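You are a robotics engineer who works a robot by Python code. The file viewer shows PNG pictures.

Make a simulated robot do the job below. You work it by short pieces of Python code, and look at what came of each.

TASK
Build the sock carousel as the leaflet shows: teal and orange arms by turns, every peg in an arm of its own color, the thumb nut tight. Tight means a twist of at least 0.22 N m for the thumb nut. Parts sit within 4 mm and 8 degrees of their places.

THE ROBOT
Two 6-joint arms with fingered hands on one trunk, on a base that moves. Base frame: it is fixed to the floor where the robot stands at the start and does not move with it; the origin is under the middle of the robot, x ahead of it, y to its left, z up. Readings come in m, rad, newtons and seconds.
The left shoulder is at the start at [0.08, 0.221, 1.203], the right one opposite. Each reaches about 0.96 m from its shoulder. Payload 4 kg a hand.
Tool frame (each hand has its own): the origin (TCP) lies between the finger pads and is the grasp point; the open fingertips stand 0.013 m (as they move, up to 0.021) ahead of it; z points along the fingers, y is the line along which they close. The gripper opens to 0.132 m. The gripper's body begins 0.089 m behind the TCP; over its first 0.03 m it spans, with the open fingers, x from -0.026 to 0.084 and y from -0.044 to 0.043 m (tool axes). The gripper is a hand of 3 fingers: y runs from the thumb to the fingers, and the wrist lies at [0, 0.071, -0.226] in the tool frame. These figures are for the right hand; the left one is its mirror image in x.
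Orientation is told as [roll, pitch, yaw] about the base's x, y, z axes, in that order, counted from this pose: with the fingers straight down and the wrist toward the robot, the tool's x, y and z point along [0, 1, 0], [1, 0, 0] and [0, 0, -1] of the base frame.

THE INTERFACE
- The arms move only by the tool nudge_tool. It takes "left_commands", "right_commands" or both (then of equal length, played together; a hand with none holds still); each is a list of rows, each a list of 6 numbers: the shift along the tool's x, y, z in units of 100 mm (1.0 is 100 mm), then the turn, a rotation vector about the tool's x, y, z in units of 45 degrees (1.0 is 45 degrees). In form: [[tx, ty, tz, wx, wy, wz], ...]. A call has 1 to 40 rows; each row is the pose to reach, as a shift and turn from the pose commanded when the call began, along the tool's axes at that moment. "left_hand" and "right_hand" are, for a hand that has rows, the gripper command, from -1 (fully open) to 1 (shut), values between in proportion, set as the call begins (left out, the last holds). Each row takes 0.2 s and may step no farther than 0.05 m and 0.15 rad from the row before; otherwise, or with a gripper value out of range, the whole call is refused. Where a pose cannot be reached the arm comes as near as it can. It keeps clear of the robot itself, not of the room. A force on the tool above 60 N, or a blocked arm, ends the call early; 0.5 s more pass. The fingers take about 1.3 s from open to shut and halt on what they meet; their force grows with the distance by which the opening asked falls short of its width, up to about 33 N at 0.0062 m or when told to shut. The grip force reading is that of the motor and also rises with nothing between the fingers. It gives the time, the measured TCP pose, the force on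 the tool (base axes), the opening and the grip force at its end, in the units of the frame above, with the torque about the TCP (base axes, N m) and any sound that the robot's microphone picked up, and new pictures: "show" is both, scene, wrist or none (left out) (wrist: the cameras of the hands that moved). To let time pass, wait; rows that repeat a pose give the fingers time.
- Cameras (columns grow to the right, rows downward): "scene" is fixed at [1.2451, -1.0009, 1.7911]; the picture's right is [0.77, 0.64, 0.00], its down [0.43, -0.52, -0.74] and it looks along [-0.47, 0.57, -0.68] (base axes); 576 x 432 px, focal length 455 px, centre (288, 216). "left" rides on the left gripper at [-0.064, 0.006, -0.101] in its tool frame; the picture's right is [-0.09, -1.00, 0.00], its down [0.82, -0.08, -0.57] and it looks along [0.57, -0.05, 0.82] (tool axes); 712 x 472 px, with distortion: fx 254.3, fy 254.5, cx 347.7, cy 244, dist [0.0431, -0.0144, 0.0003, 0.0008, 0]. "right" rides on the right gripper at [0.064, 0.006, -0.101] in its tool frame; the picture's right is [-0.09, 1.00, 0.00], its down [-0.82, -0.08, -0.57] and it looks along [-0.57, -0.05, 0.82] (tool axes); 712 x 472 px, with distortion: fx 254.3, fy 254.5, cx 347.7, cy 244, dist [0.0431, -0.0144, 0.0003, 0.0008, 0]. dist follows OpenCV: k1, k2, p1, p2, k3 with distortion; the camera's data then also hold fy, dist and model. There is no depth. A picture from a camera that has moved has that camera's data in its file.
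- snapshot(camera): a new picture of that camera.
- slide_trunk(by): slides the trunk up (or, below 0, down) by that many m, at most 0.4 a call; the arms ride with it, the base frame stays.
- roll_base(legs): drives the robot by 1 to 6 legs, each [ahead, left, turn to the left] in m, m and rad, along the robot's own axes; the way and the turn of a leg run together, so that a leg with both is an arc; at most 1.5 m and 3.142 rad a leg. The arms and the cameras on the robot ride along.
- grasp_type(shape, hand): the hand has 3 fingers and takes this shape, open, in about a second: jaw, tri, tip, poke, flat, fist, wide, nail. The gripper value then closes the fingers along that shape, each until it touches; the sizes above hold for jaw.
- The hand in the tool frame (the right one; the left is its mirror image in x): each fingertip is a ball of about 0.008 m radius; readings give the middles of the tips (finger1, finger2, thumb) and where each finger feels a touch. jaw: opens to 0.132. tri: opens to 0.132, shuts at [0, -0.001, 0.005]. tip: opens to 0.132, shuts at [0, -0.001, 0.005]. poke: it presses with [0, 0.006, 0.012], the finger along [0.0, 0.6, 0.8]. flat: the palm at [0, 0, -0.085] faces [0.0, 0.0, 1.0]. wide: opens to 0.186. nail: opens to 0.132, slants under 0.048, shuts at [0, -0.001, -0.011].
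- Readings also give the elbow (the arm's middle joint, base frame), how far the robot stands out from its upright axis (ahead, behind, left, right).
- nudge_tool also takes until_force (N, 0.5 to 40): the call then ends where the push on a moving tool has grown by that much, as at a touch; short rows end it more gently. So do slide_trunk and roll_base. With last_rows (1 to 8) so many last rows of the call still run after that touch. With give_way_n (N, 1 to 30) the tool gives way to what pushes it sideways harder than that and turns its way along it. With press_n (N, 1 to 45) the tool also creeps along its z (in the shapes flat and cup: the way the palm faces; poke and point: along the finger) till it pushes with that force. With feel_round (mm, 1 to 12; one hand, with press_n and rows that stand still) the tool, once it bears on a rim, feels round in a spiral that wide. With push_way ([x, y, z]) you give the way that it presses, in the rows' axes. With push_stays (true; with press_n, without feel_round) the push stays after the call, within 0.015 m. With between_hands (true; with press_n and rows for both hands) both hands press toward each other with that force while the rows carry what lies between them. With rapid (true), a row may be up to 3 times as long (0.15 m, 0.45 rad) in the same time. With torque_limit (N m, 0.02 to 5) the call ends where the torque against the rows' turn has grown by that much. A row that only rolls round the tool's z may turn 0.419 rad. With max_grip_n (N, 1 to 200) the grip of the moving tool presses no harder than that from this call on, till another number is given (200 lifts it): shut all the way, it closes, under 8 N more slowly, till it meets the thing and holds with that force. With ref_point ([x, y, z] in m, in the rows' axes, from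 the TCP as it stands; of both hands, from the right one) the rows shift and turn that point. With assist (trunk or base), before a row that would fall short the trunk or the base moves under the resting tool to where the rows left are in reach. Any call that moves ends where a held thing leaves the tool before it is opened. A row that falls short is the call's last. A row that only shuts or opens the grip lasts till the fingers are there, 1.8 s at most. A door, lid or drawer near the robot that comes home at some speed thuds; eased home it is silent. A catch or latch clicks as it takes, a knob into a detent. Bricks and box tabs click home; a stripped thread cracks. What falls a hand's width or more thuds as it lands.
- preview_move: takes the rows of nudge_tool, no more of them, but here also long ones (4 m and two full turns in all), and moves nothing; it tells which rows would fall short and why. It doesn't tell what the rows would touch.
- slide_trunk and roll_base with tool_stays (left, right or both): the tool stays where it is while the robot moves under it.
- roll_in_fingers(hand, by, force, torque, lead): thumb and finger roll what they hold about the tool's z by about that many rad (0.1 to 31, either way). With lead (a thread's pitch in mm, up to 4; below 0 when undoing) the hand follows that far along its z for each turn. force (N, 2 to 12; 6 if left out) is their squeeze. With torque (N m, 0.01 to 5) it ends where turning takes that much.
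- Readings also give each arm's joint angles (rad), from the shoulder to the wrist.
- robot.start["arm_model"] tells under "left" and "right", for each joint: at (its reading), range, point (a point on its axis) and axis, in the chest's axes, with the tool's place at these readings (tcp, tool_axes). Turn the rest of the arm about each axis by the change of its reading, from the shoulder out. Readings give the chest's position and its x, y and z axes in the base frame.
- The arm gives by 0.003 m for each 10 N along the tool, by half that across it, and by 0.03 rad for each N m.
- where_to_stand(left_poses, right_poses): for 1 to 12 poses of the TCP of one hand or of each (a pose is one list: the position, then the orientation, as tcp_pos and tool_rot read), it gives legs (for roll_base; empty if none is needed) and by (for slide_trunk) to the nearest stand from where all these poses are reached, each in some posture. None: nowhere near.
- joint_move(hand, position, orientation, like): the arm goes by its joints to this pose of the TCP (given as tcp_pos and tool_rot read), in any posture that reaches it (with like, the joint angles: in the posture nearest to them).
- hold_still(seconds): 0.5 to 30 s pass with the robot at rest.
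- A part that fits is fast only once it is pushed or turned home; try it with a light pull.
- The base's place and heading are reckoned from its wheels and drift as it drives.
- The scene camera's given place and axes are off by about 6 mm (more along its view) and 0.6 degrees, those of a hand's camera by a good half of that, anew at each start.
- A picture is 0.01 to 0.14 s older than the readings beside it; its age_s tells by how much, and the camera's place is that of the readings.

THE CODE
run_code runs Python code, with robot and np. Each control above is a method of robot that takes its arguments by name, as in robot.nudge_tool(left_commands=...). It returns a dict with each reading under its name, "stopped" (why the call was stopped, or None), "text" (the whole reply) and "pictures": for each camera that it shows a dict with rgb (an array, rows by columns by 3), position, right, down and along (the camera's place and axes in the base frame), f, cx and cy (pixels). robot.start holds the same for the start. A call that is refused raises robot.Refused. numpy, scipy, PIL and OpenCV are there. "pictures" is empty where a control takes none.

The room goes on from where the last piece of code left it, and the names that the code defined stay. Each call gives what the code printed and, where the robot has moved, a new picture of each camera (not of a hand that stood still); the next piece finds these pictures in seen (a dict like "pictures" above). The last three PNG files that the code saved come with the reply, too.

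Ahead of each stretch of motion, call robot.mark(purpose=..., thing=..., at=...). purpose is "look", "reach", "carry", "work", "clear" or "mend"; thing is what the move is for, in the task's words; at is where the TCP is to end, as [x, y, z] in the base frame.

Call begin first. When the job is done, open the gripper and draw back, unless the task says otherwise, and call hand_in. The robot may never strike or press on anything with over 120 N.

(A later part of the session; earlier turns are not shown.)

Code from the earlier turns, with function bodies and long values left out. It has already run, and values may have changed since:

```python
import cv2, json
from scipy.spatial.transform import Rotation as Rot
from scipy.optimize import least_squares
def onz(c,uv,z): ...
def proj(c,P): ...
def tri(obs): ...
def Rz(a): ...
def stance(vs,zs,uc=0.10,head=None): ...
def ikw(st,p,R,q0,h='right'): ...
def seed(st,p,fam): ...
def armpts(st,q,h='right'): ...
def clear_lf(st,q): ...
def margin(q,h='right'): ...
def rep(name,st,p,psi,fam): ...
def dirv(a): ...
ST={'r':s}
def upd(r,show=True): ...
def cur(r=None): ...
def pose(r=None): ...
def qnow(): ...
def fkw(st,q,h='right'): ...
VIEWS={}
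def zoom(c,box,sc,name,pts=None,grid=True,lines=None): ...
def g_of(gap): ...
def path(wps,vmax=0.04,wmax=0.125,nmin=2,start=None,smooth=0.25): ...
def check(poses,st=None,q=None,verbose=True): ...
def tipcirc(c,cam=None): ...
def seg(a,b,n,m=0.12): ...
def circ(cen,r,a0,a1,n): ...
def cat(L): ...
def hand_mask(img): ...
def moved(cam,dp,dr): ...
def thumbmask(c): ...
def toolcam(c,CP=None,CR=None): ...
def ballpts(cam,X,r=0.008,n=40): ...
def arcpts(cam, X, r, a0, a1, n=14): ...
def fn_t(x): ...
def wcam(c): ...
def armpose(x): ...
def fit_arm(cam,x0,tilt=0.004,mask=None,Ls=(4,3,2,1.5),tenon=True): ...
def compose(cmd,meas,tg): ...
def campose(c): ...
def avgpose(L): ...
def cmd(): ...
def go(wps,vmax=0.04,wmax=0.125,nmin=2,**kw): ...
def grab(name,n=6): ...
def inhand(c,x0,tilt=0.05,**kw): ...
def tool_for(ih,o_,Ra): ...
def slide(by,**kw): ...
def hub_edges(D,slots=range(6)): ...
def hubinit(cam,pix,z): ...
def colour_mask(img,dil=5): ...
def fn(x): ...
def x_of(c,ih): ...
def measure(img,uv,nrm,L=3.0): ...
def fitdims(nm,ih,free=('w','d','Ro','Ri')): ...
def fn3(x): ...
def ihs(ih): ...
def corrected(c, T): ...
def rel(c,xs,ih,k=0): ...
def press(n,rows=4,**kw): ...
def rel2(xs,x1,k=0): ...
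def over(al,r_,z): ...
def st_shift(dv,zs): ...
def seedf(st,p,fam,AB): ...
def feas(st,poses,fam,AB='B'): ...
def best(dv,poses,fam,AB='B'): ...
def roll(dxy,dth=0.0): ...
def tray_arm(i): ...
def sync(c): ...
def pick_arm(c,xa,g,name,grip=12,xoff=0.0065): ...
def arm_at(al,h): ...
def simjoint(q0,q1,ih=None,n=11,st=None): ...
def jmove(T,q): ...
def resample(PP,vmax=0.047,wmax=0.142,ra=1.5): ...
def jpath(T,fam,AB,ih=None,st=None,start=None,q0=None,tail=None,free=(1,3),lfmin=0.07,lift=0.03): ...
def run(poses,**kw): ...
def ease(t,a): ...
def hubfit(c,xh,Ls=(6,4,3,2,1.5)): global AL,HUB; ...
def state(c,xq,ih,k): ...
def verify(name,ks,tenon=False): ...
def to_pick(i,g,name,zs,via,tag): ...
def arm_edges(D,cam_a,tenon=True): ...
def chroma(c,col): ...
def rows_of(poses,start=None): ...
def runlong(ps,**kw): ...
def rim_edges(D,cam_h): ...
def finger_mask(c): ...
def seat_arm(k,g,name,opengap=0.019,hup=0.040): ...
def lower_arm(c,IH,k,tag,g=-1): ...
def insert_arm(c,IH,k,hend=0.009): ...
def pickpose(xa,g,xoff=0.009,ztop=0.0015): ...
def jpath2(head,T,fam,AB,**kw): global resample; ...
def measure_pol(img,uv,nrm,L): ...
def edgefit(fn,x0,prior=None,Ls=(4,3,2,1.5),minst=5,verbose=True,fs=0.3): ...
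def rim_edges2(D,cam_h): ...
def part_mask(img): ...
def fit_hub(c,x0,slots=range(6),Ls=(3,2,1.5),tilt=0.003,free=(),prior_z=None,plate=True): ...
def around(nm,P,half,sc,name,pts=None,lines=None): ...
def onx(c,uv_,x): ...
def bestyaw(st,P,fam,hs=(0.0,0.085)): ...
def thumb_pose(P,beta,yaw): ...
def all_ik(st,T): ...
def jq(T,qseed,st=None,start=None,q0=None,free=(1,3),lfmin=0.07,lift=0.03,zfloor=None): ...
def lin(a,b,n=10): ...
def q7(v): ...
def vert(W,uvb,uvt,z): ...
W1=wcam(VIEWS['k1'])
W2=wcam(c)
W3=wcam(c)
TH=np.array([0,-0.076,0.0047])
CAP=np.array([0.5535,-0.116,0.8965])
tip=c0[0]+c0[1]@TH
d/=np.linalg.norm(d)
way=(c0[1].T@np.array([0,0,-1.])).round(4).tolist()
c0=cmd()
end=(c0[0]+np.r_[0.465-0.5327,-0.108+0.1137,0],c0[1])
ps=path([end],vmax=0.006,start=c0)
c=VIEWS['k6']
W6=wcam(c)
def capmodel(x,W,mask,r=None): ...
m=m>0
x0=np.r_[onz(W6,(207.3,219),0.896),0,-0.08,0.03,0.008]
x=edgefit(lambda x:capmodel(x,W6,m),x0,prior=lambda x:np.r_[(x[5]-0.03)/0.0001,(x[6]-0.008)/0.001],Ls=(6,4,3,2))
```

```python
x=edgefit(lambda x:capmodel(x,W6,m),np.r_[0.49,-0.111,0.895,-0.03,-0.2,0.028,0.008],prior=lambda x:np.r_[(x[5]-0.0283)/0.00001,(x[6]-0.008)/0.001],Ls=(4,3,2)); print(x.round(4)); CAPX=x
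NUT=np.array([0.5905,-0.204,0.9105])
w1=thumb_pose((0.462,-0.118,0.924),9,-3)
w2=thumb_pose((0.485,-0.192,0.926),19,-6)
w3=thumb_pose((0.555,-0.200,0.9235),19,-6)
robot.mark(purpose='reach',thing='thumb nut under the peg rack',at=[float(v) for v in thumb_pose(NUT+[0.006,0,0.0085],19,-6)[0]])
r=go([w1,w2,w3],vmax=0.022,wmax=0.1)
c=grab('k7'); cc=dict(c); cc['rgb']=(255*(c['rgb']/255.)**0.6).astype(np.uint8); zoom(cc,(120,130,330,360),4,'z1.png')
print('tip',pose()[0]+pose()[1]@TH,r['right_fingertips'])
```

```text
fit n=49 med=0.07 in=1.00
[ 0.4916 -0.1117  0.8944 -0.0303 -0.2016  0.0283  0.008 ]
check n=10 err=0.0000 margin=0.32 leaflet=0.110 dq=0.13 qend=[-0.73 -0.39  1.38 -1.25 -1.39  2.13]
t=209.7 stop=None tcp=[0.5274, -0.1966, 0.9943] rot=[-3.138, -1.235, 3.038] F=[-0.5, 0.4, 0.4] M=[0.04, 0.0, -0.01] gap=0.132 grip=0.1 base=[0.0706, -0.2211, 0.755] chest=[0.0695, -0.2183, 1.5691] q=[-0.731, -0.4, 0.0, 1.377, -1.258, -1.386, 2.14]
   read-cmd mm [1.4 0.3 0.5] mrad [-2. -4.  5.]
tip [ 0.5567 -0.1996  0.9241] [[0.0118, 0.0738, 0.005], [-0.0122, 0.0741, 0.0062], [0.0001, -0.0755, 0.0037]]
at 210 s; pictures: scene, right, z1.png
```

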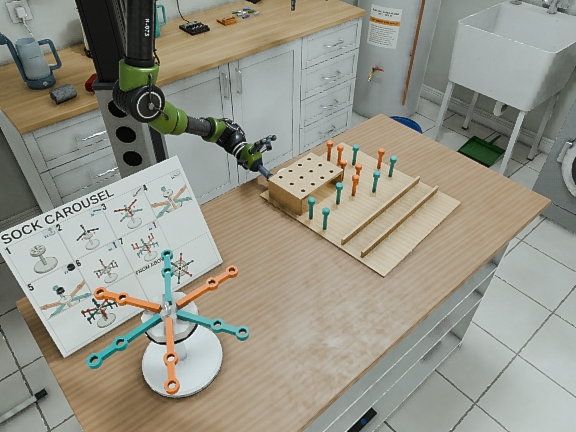

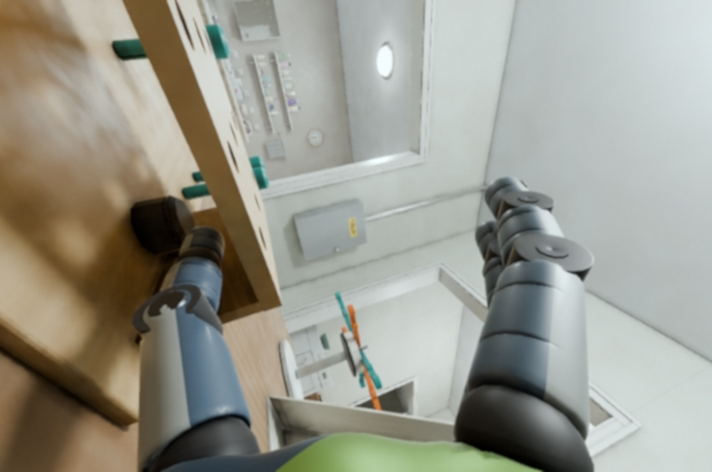

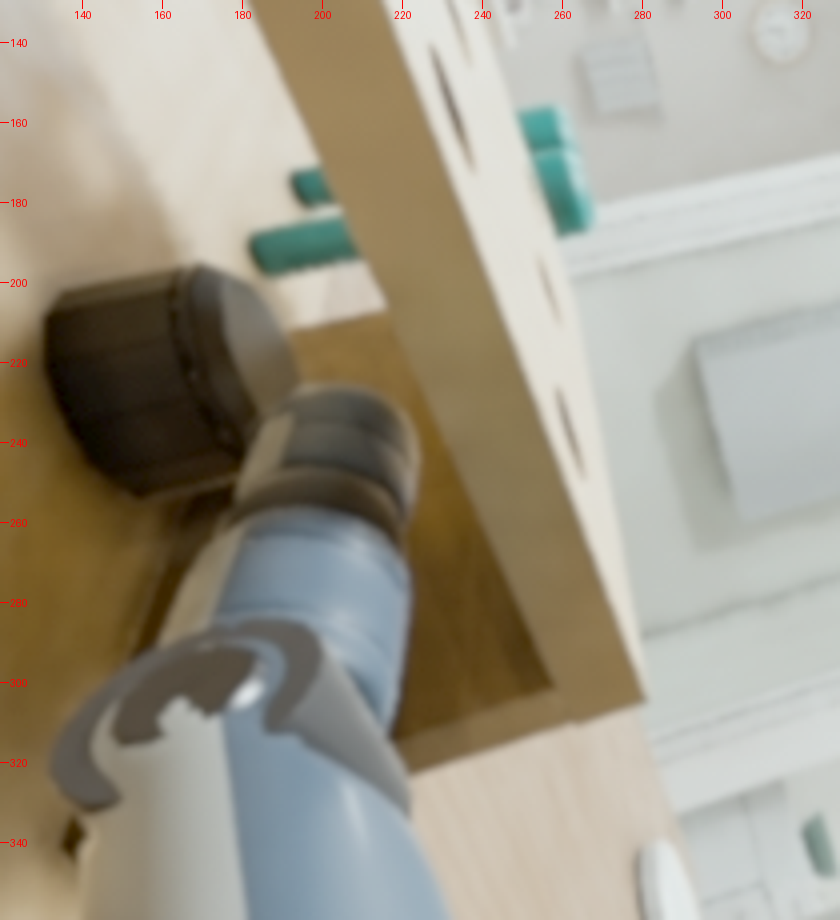

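```python
c=VIEWS['k7']; sync(c); W7=wcam(c); W4=wcam(VIEWS['k4'])
print('nut',tri([(W7,(184.3,218)),(W2,(265.5,297)),(W1,(248,241))]))
print('nut',tri([(W7,(184.3,218)),(W2,(265.5,297))]))
print('under',tri([(W7,(258,301.3)),(W1,(281.5,291.5))]),'top',tri([(W7,(281,304.5)),(W1,(294,295.5))]))
print('under',tri([(W7,(258,301.3)),(W3,(320,291))]),'top',tri([(W7,(281,304.5)),(W3,(331,294.5))]))
print('tray corner',tri([(W7,(138,421)),(W6,(261,333))]),'bottom',tri([(W7,(124,427)),(W6,(254.5,334))]))
print(onz(W7,(184.3,218),0.9105))
zoom(c,(0,300,160,450),6,'z1.png')
```

```text
sync [0.8 0.3 1.2]
nut (array([ 0.5892, -0.203 ,  0.911 ]), [array([-0. ,  1.1]), array([-0.2,  0.3]), array([ 0.2, -0.8])])
nut (array([ 0.5885, -0.2019,  0.9116]), [array([-0.,  0.]), array([ 0., -0.])])
under (array([ 0.5205, -0.2175,  0.9446]), [array([-1. ,  1.1]), array([ 0.6, -0.5])]) top (array([ 0.5216, -0.2266,  0.9539]), [array([-0.8,  1.4]), array([ 0.5, -0.7])])
under (array([ 0.5337, -0.2316,  0.9422]), [array([-0.1, -0.1]), array([0. , 0.1])]) top (array([ 0.5317, -0.2375,  0.953 ]), [array([-0.5, -0.3]), array([0.2, 0.2])])
tray corner (array([ 0.4981, -0.2409,  0.888 ]), [array([-0.1, -0.1]), array([0. , 0.1])]) bottom (array([ 0.4989, -0.2425,  0.8816]), [array([-0.8, -0.7]), array([0.3, 0.4])])
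[ 0.5916 -0.2036  0.9105]
at 210 s; pictures: z1.png
```

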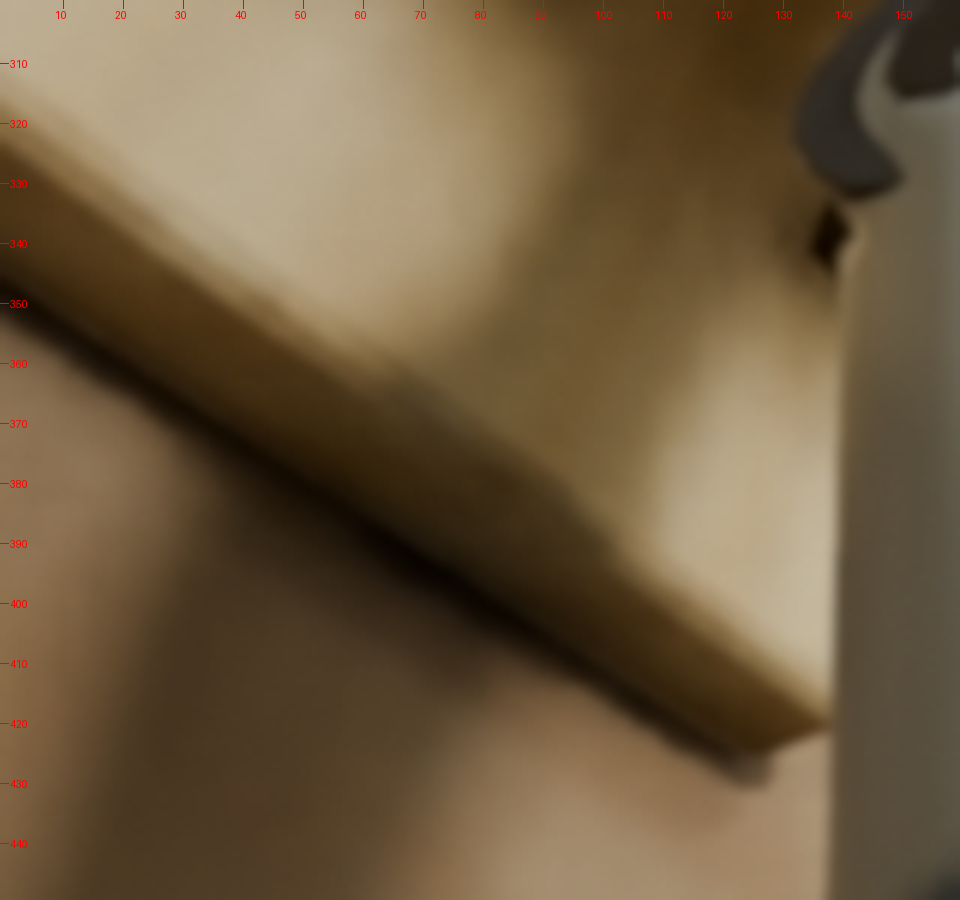

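```python
NUT=np.array([0.590,-0.203,0.911])
a=thumb_pose((0.5955,-0.2035,0.9228),19,-6)
ps=path([a],vmax=0.006,start=cmd())
ps+=[(a[0]-[0,0,0.0012*(i+1)],a[1]) for i in range(8)]
r=run(ps,until_force=3)
c=grab('k8'); cc=dict(c); cc['rgb']=(255*(c['rgb']/255.)**0.6).astype(np.uint8); zoom(cc,(100,170,310,400),4,'z1.png')
print('tip',pose()[0]+pose()[1]@TH,r['right_fingertips'])
```

```text
check n=17 err=0.0001 margin=0.63 leaflet=0.140 dq=0.04 qend=[-0.47 -0.36  1.32 -1.39 -1.18  2.1 ]
t=213.8 stop=stopped in row 17 (right hand): the force on the tool changed by as much as was asked; the commanded pose now lies on the row's line, as far along as the tool got tcp=[0.5665, -0.2015, 0.9876] rot=[3.135, -1.237, 3.041] F=[0.6, 0.7, 3.6] M=[-0.03, -0.09, -0.01] gap=0.132 grip=0.0 base=[0.0706, -0.2211, 0.755] chest=[0.0691, -0.2185, 1.5692] q=[-0.478, -0.374, 0.0, 1.335, -1.386, -1.182, 2.105]
    right_touch : [None, None, [-0.0003, -0.0802, -0.0058]]
    stopped in row 17 (right hand) : the force on the tool changed by as much as was asked; the commanded pose now lies on the row's line, as far along as the tool got
   read-cmd mm [ 0.  -1.1  0. ] mrad [ 2. -2. -2.]
tip [ 0.5957 -0.2045  0.9173] [[0.0118, 0.0738, 0.005], [-0.0122, 0.0741, 0.0062], [0.0, -0.0741, 0.0051]]
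at 214 s; pictures: scene, right, z1.png
```

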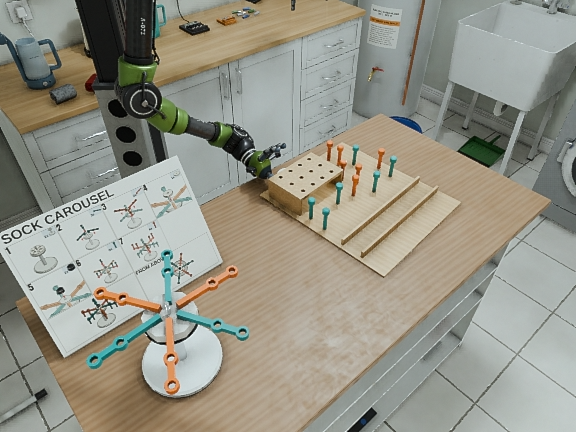

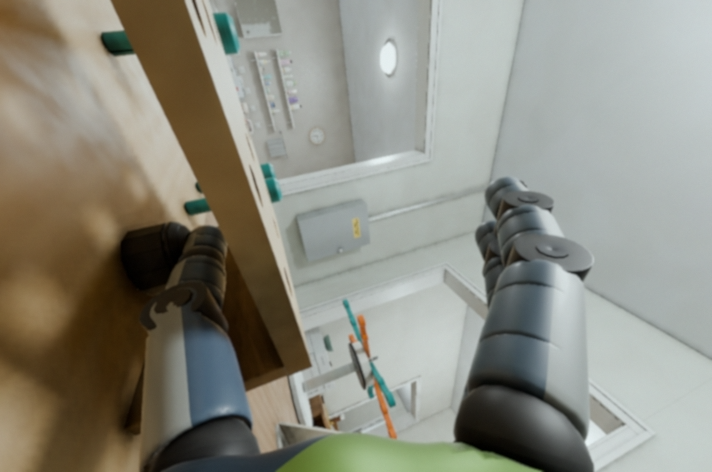

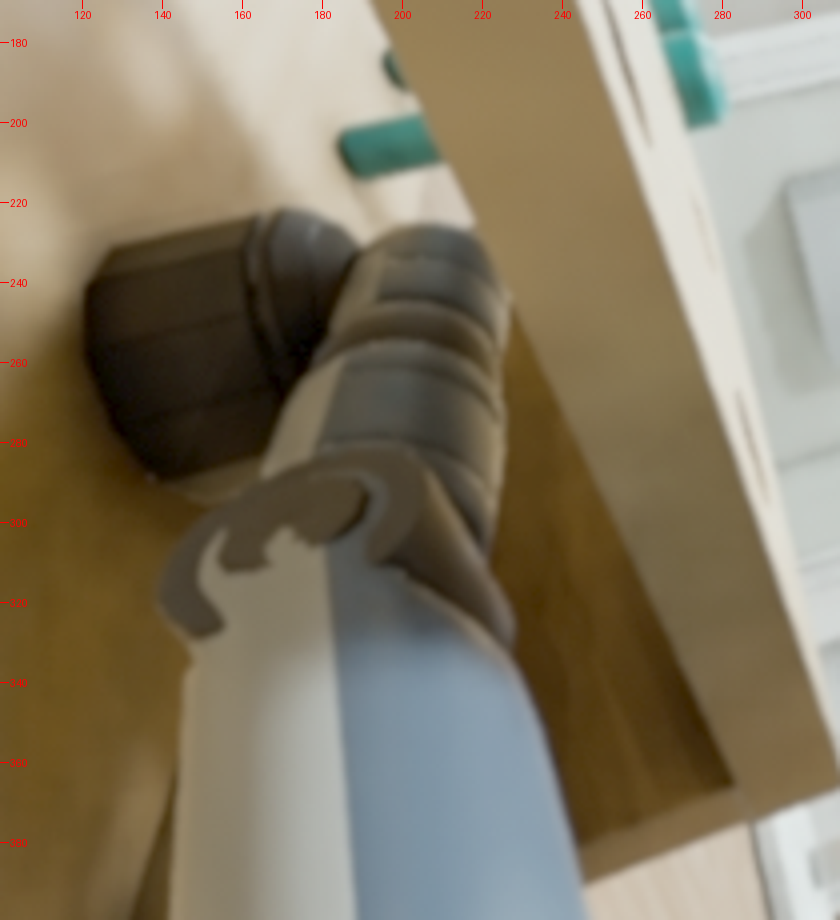

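```python
c0=cmd()
end=(c0[0]+np.r_[-0.055,0.004,0],c0[1])
ps=path([end],vmax=0.007,start=c0)
robot.mark(purpose='work',thing='thumb nut: draw it out from under the rack',at=[0.484,-0.22,0.988])
way=(c0[1].T@np.array([0,0,-1.])).round(4).tolist()
r=run(ps,press_n=3.5,push_way=way)
c=grab('k9'); cc=dict(c); cc['rgb']=(255*(c['rgb']/255.)**0.6).astype(np.uint8); zoom(cc,(60,150,310,400),4,'z1.png')
print('tip',pose()[0]+pose()[1]@TH,r['right_fingertips'])
```

```text
check n=10 err=0.0000 margin=0.55 leaflet=0.131 dq=0.04 qend=[-0.82 -0.38  1.34 -1.2  -1.45  2.18]
t=216.4 stop=None tcp=[0.5124, -0.1973, 0.9861] rot=[3.136, -1.24, 3.041] F=[-0.4, -0.6, 0.7] M=[0.0, 0.0, 0.02] gap=0.1313 grip=0.0 base=[0.0706, -0.2211, 0.755] chest=[0.0696, -0.2183, 1.5691] q=[-0.834, -0.386, 0.0, 1.346, -1.199, -1.461, 2.189]
   read-cmd mm [0. 0. 0.] mrad [ 2.  1. -1.]
tip [ 0.5414 -0.2003  0.9157] [[0.0118, 0.0738, 0.005], [-0.0122, 0.0741, 0.0062], [-0.0003, -0.0774, 0.0028]]
at 216 s; pictures: scene, right, z1.png
```

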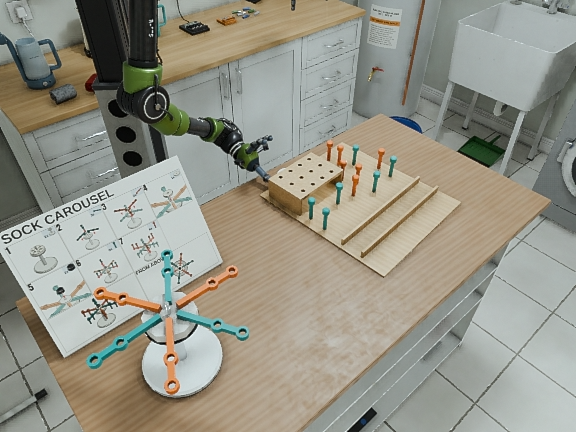

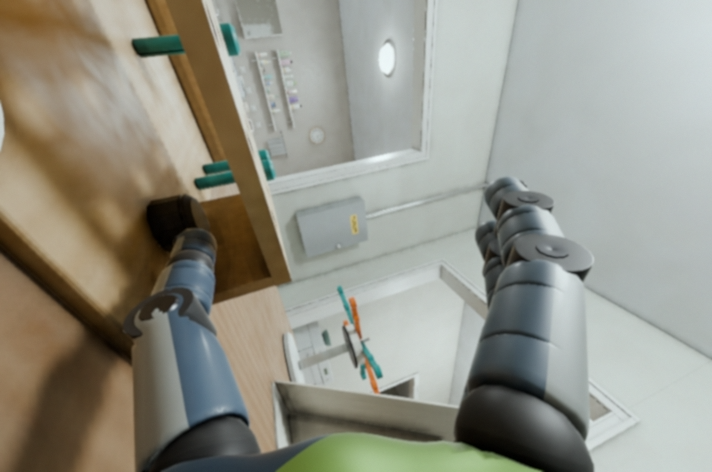

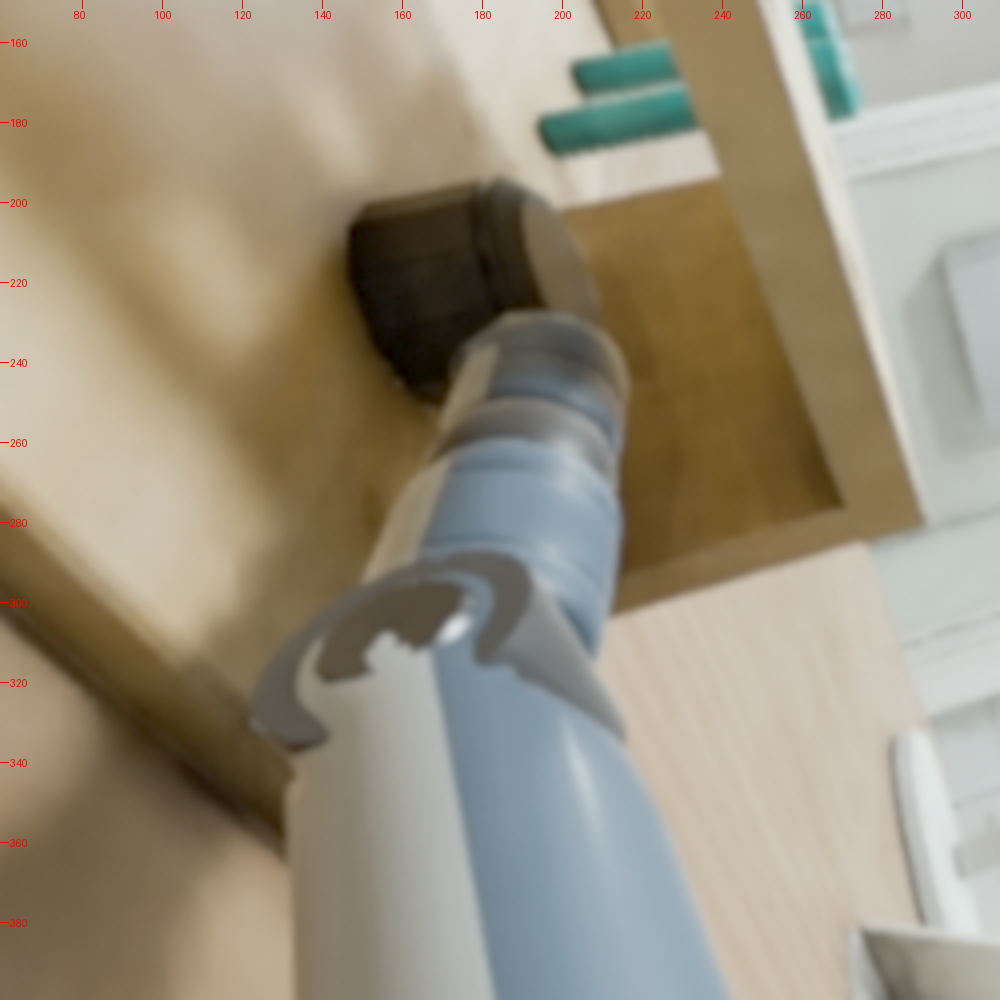

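```python
c=VIEWS['k9']; sync(c); W9=wcam(c)
n9=onz(W9,(199.8,215),0.911); n7=onz(W7,(184.3,218),0.911); print(n9,n7)
NUT=NUT+(n9-n7); print(NUT)
TH=np.array([0,-0.0765,0.0042])
b=11
w1=thumb_pose((0.546,-0.2005,0.9245),16,-6)
a=thumb_pose((NUT[0]+0.004,NUT[1],0.9232),b,-6)
robot.mark(purpose='mend',thing='thumb nut: set the thumb on it again',at=[float(v) for v in a[0]])
ps=path([w1,a],vmax=0.007,wmax=0.04,start=cmd())
ps+=[(a[0]-[0,0,0.0012*(i+1)],a[1]) for i in range(10)]
r=run(ps,until_force=5)
c=grab('k10'); cc=dict(c); cc['rgb']=(255*(c['rgb']/255.)**0.6).astype(np.uint8); zoom(cc,(100,170,310,400),4,'z1.png')
print('tip',pose()[0]+pose()[1]@TH,r['right_fingertips'])
```

```text
sync [-0.8  0.   0.4]
[ 0.5744 -0.2035  0.911 ] [ 0.5901 -0.2028  0.911 ]
[ 0.5743 -0.2037  0.911 ]
check n=20 err=0.0001 margin=0.56 leaflet=0.131 dq=0.05 qend=[-0.5  -0.43  1.49 -1.2  -1.17  1.95]
t=221.8 stop=stopped in row 20 (right hand): the force on the tool changed by as much as was asked; the commanded pose now lies on the row's line, as far along as the tool got tcp=[0.5586, -0.2011, 0.9898] rot=[3.14, -1.373, 3.036] F=[-0.9, -1.3, 7.4] M=[-0.07, -0.1, -0.03] gap=0.1321 grip=0.0 base=[0.0706, -0.2211, 0.755] chest=[0.0688, -0.2179, 1.5694] q=[-0.511, -0.438, 0.0, 1.503, -1.197, -1.178, 1.955]
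    right_touch : [None, None, [-0.0002, -0.0815, 0.0029]]
    stopped in row 20 (right hand) : the force on the tool changed by as much as was asked; the commanded pose now lies on the row's line, as far along as the tool got
   read-cmd mm [-1.   0.6  0. ] mrad [-0. -6. -2.]
tip [ 0.5776 -0.2031  0.9156] [[0.0118, 0.0738, 0.005], [-0.0122, 0.0741, 0.0062], [0.0001, -0.0736, 0.0047]]
at 222 s; pictures: scene, right, z1.png
```

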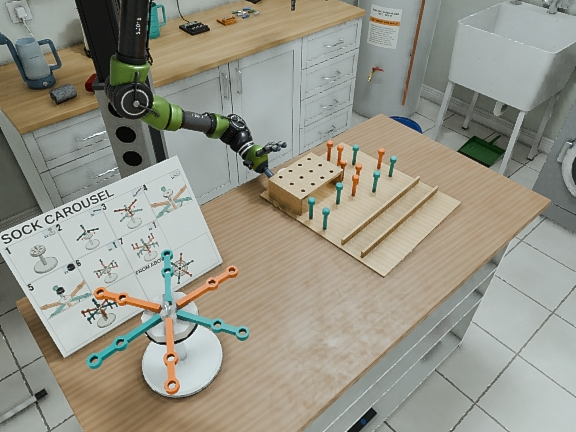

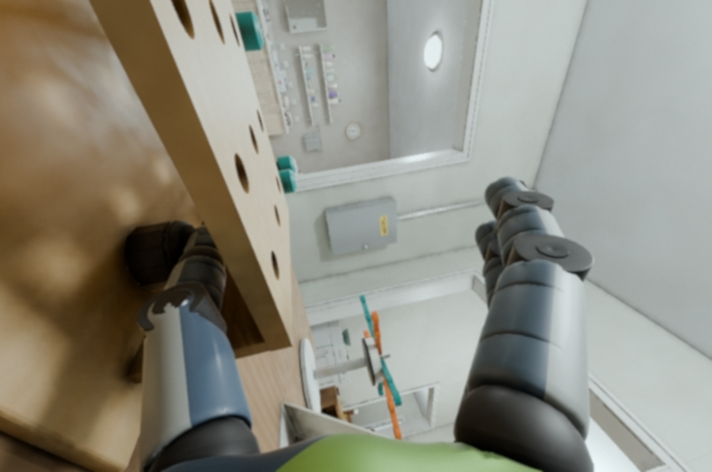

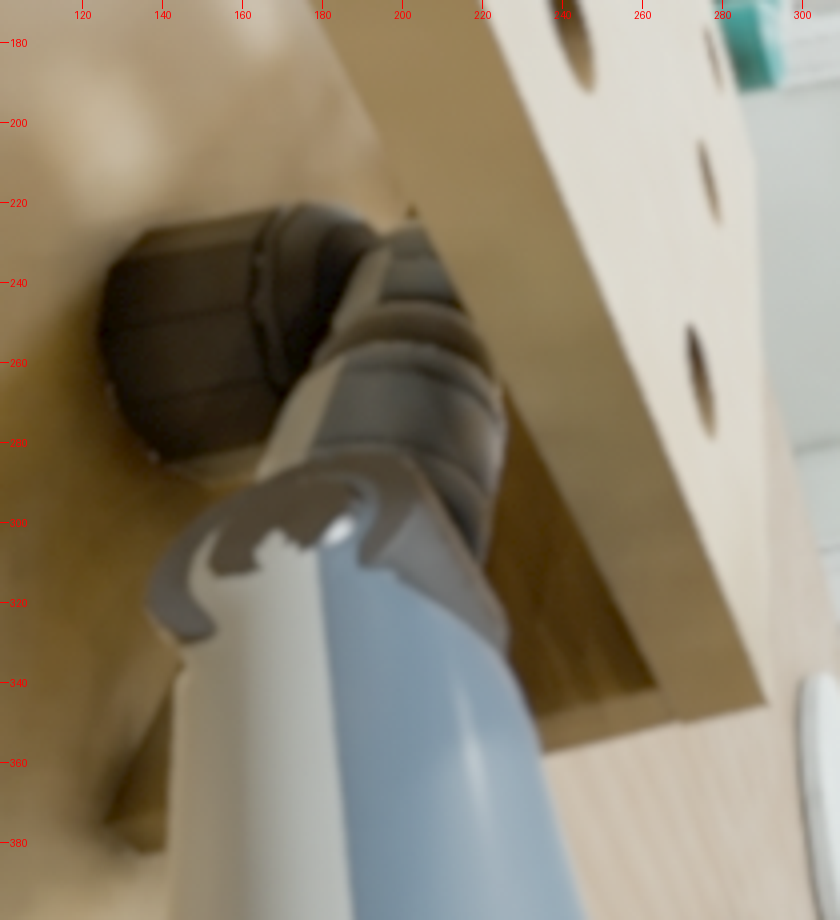

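```python
c0=cmd()
end=(c0[0]+np.r_[-0.012,0.001,0],c0[1])
robot.mark(purpose='work',thing='thumb nut: draw it out from under the rack',at=[0.491,-0.22,0.989])
r=go([end],vmax=0.005)
c=grab('k11'); cc=dict(c); cc['rgb']=(255*(c['rgb']/255.)**0.6).astype(np.uint8); zoom(cc,(100,170,310,400),4,'z1.png')
print('tip',pose()[0]+pose()[1]@TH,r['right_fingertips'])
```

```text
check n=5 err=0.0001 margin=0.71 leaflet=0.152 dq=0.03 qend=[-0.58 -0.44  1.51 -1.17 -1.23  1.97]
t=223.2 stop=None tcp=[0.5476, -0.2011, 0.9902] rot=[3.128, -1.367, 3.044] F=[1.4, -0.3, 9.8] M=[-0.04, -0.27, 0.01] gap=0.1321 grip=0.1 base=[0.0706, -0.2211, 0.755] chest=[0.0688, -0.2178, 1.5694] q=[-0.581, -0.442, 0.0, 1.499, -1.182, -1.234, 1.99]
    right_touch : [None, None, [-0.0005, -0.0833, 0.0034]]
   read-cmd mm [-0.  -0.4  0.4] mrad [  1. -12.  -6.]
tip [ 0.5671 -0.2031  0.9161] [[0.0118, 0.0738, 0.005], [-0.0122, 0.0741, 0.0062], [0.0003, -0.074, 0.0045]]
at 223 s; pictures: scene, right, z1.png
```

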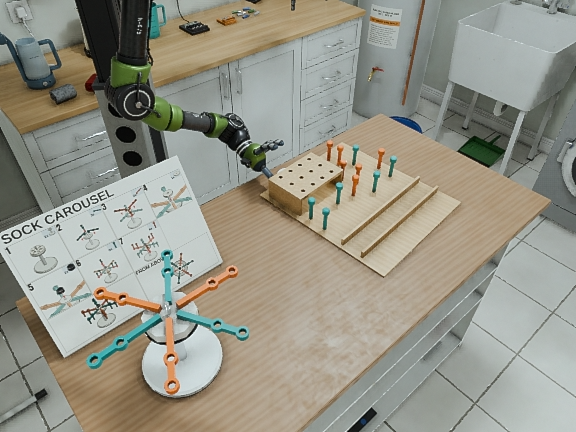

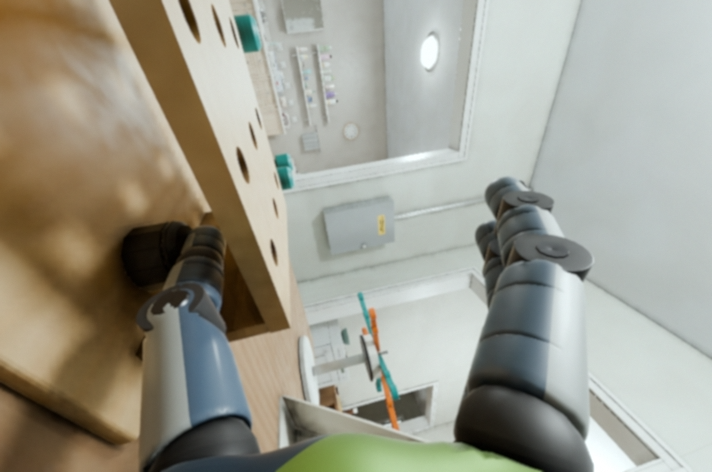

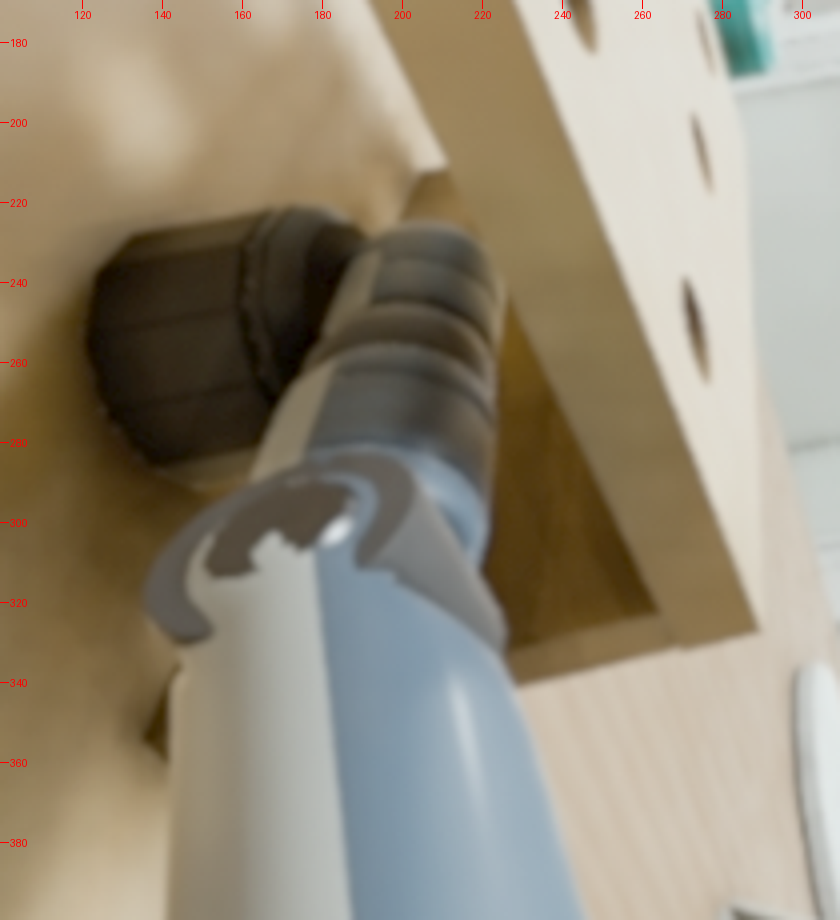

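```python
c0=cmd()
end=(c0[0]+np.r_[-0.049,0.002,0.0005],c0[1])
r=go([end],vmax=0.007)
c=grab('k12'); cc=dict(c); cc['rgb']=(255*(c['rgb']/255.)**0.6).astype(np.uint8); zoom(cc,(70,150,310,380),4,'z1.png')
print('tip',pose()[0]+pose()[1]@TH,r['right_fingertips'])
```

```text
check n=10 err=0.0001 margin=0.53 leaflet=0.120 dq=0.04 qend=[-0.9  -0.45  1.51 -1.04 -1.48  2.1 ]
t=225.8 stop=None tcp=[0.4994, -0.1974, 0.9907] rot=[3.132, -1.363, 3.045] F=[3.0, 0.2, 9.0] M=[-0.05, -0.44, 0.0] gap=0.1321 grip=0.0 base=[0.0706, -0.2211, 0.755] chest=[0.0691, -0.2178, 1.5694] q=[-0.902, -0.445, 0.0, 1.503, -1.052, -1.487, 2.115]
    right_touch : [None, None, [-0.0002, -0.0827, 0.0025]]
   read-cmd mm [0.8 1.3 0.4] mrad [  0. -16.  -1.]
tip [ 0.5192 -0.1994  0.9167] [[0.0118, 0.0738, 0.005], [-0.0122, 0.0741, 0.0062], [-0.0005, -0.0747, 0.0045]]
at 226 s; pictures: scene, right, z1.png
```

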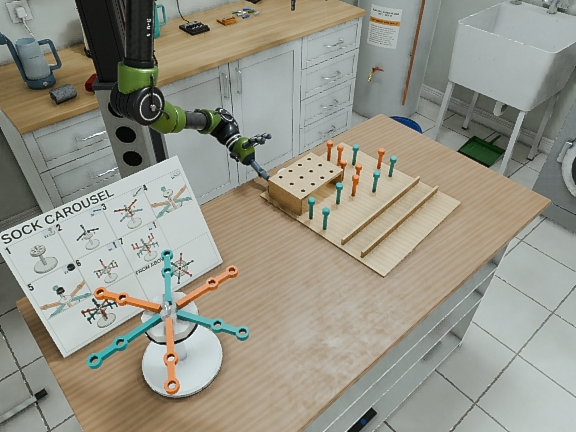

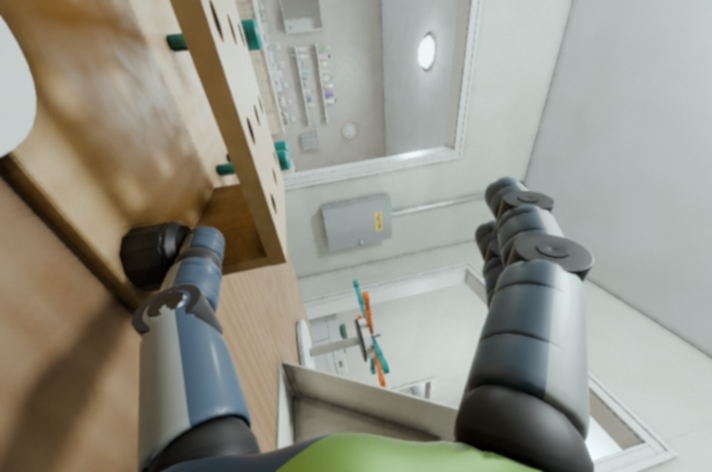

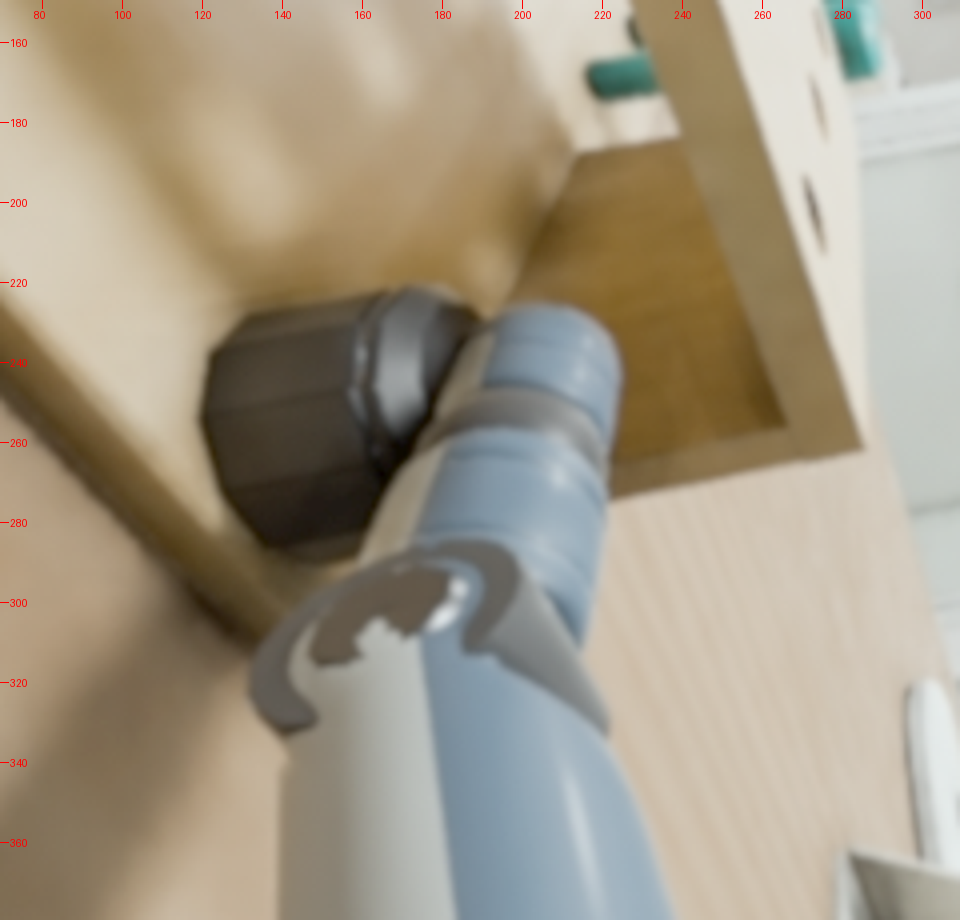

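```python
c=VIEWS['k12']; c['tcp']=avgpose([c['read'],campose(c)]); W12=wcam(c); zt=0.8885
pts=[(131,227.5),(121.5,238),(119.8,252),(124,271),(134,285),(148,290)]
B=onz(W12,np.array(pts),zt); print(B.round(4))
sol=least_squares(lambda x:np.linalg.norm(B[:,:2]-x[:2],axis=1)-0.015,[0.516,-0.2]); print('nut',sol.x,sol.fun.round(4))
E=onz(W12,np.array([(70,222),(100,255),(125,283),(143,304)]),zt); print('edge',E.round(4))
print('leg inner far',onz(W12,(213,187.5),zt),onz(W12,(196,225),zt))
print('corner',tri([(W12,(285.3,261.5)),(wcam(dict(VIEWS['k10'],tcp=avgpose([VIEWS['k10']['read'],campose(VIEWS['k10'])]))),(291.3,345.3)),(W7,(281,304.5))]))
print('under',tri([(W12,(266.5,256)),(wcam(dict(VIEWS['k10'],tcp=avgpose([VIEWS['k10']['read'],campose(VIEWS['k10'])]))),(264,341)),(W7,(258,301.3))]))
print(onz(W12,(285.3,261.5),zt+0.064),onz(W12,(266.5,256),zt+0.0545))
```

```text
[[ 0.5256 -0.1886  0.8885]
 [ 0.5162 -0.1879  0.8885]
 [ 0.5099 -0.191   0.8885]
 [ 0.5043 -0.1977  0.8885]
 [ 0.5029 -0.2058  0.8885]
 [ 0.507  -0.2144  0.8885]]
nut [ 0.5181 -0.203 ] [ 0.0012  0.0002 -0.0005 -0.0003  0.0004  0.0009]
edge [[ 0.5019 -0.1688  0.8885]
 [ 0.5011 -0.1848  0.8885]
 [ 0.5002 -0.2012  0.8885]
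 [ 0.499  -0.2154  0.8885]]
leg inner far [ 0.6498 -0.231   0.8885] [ 0.5831 -0.2282  0.8885]
corner (array([ 0.5244, -0.2297,  0.9539]), [array([ 0.4, -0.4]), array([-0.3, -0.3]), array([-0.2,  0.8])])
under (array([ 0.5255, -0.2231,  0.9438]), [array([ 0.1, -0.4]), array([ 0.2, -0.3]), array([-0.2,  0.8])])
[ 0.5303 -0.2353  0.9525] [ 0.5282 -0.2256  0.943 ]
at 226 s; pictures: none, as the robot has not moved
```

```python
c0=cmd()
w1=(c0[0]+np.r_[-0.0085,-0.002,0.0003],c0[1]); w2=(c0[0]+np.r_[-0.0095,-0.0235,0.0006],c0[1])
r=go([w1,w2],vmax=0.005)
c=grab('k13'); cc=dict(c); cc['rgb']=(255*(c['rgb']/255.)**0.6).astype(np.uint8); zoom(cc,(70,150,310,380),4,'z1.png')
print('tip',pose()[0]+pose()[1]@TH,r['right_fingertips'])
```

```text
check n=9 err=0.0001 margin=0.47 leaflet=0.106 dq=0.02 qend=[-0.99 -0.5   1.54 -1.   -1.53  2.16]
t=228.1 stop=None tcp=[0.4885, -0.2207, 0.9909] rot=[3.104, -1.371, 3.073] F=[-0.6, 1.1, 9.4] M=[0.08, -0.17, 0.0] gap=0.131 grip=0.0 base=[0.0706, -0.2211, 0.755] chest=[0.0684, -0.2176, 1.5694] q=[-0.998, -0.497, 0.0, 1.536, -1.004, -1.541, 2.178]
    right_touch : [None, None, [-0.0003, -0.0844, 0.0016]]
   read-cmd mm [-0.6  1.5  0. ] mrad [ 7. -8. -1.]
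tip [ 0.5077 -0.2222  0.9168] [[0.0118, 0.0738, 0.005], [-0.0122, 0.0741, 0.0062], [-0.0005, -0.0747, 0.0045]]
at 229 s; pictures: scene, right, z1.png
```

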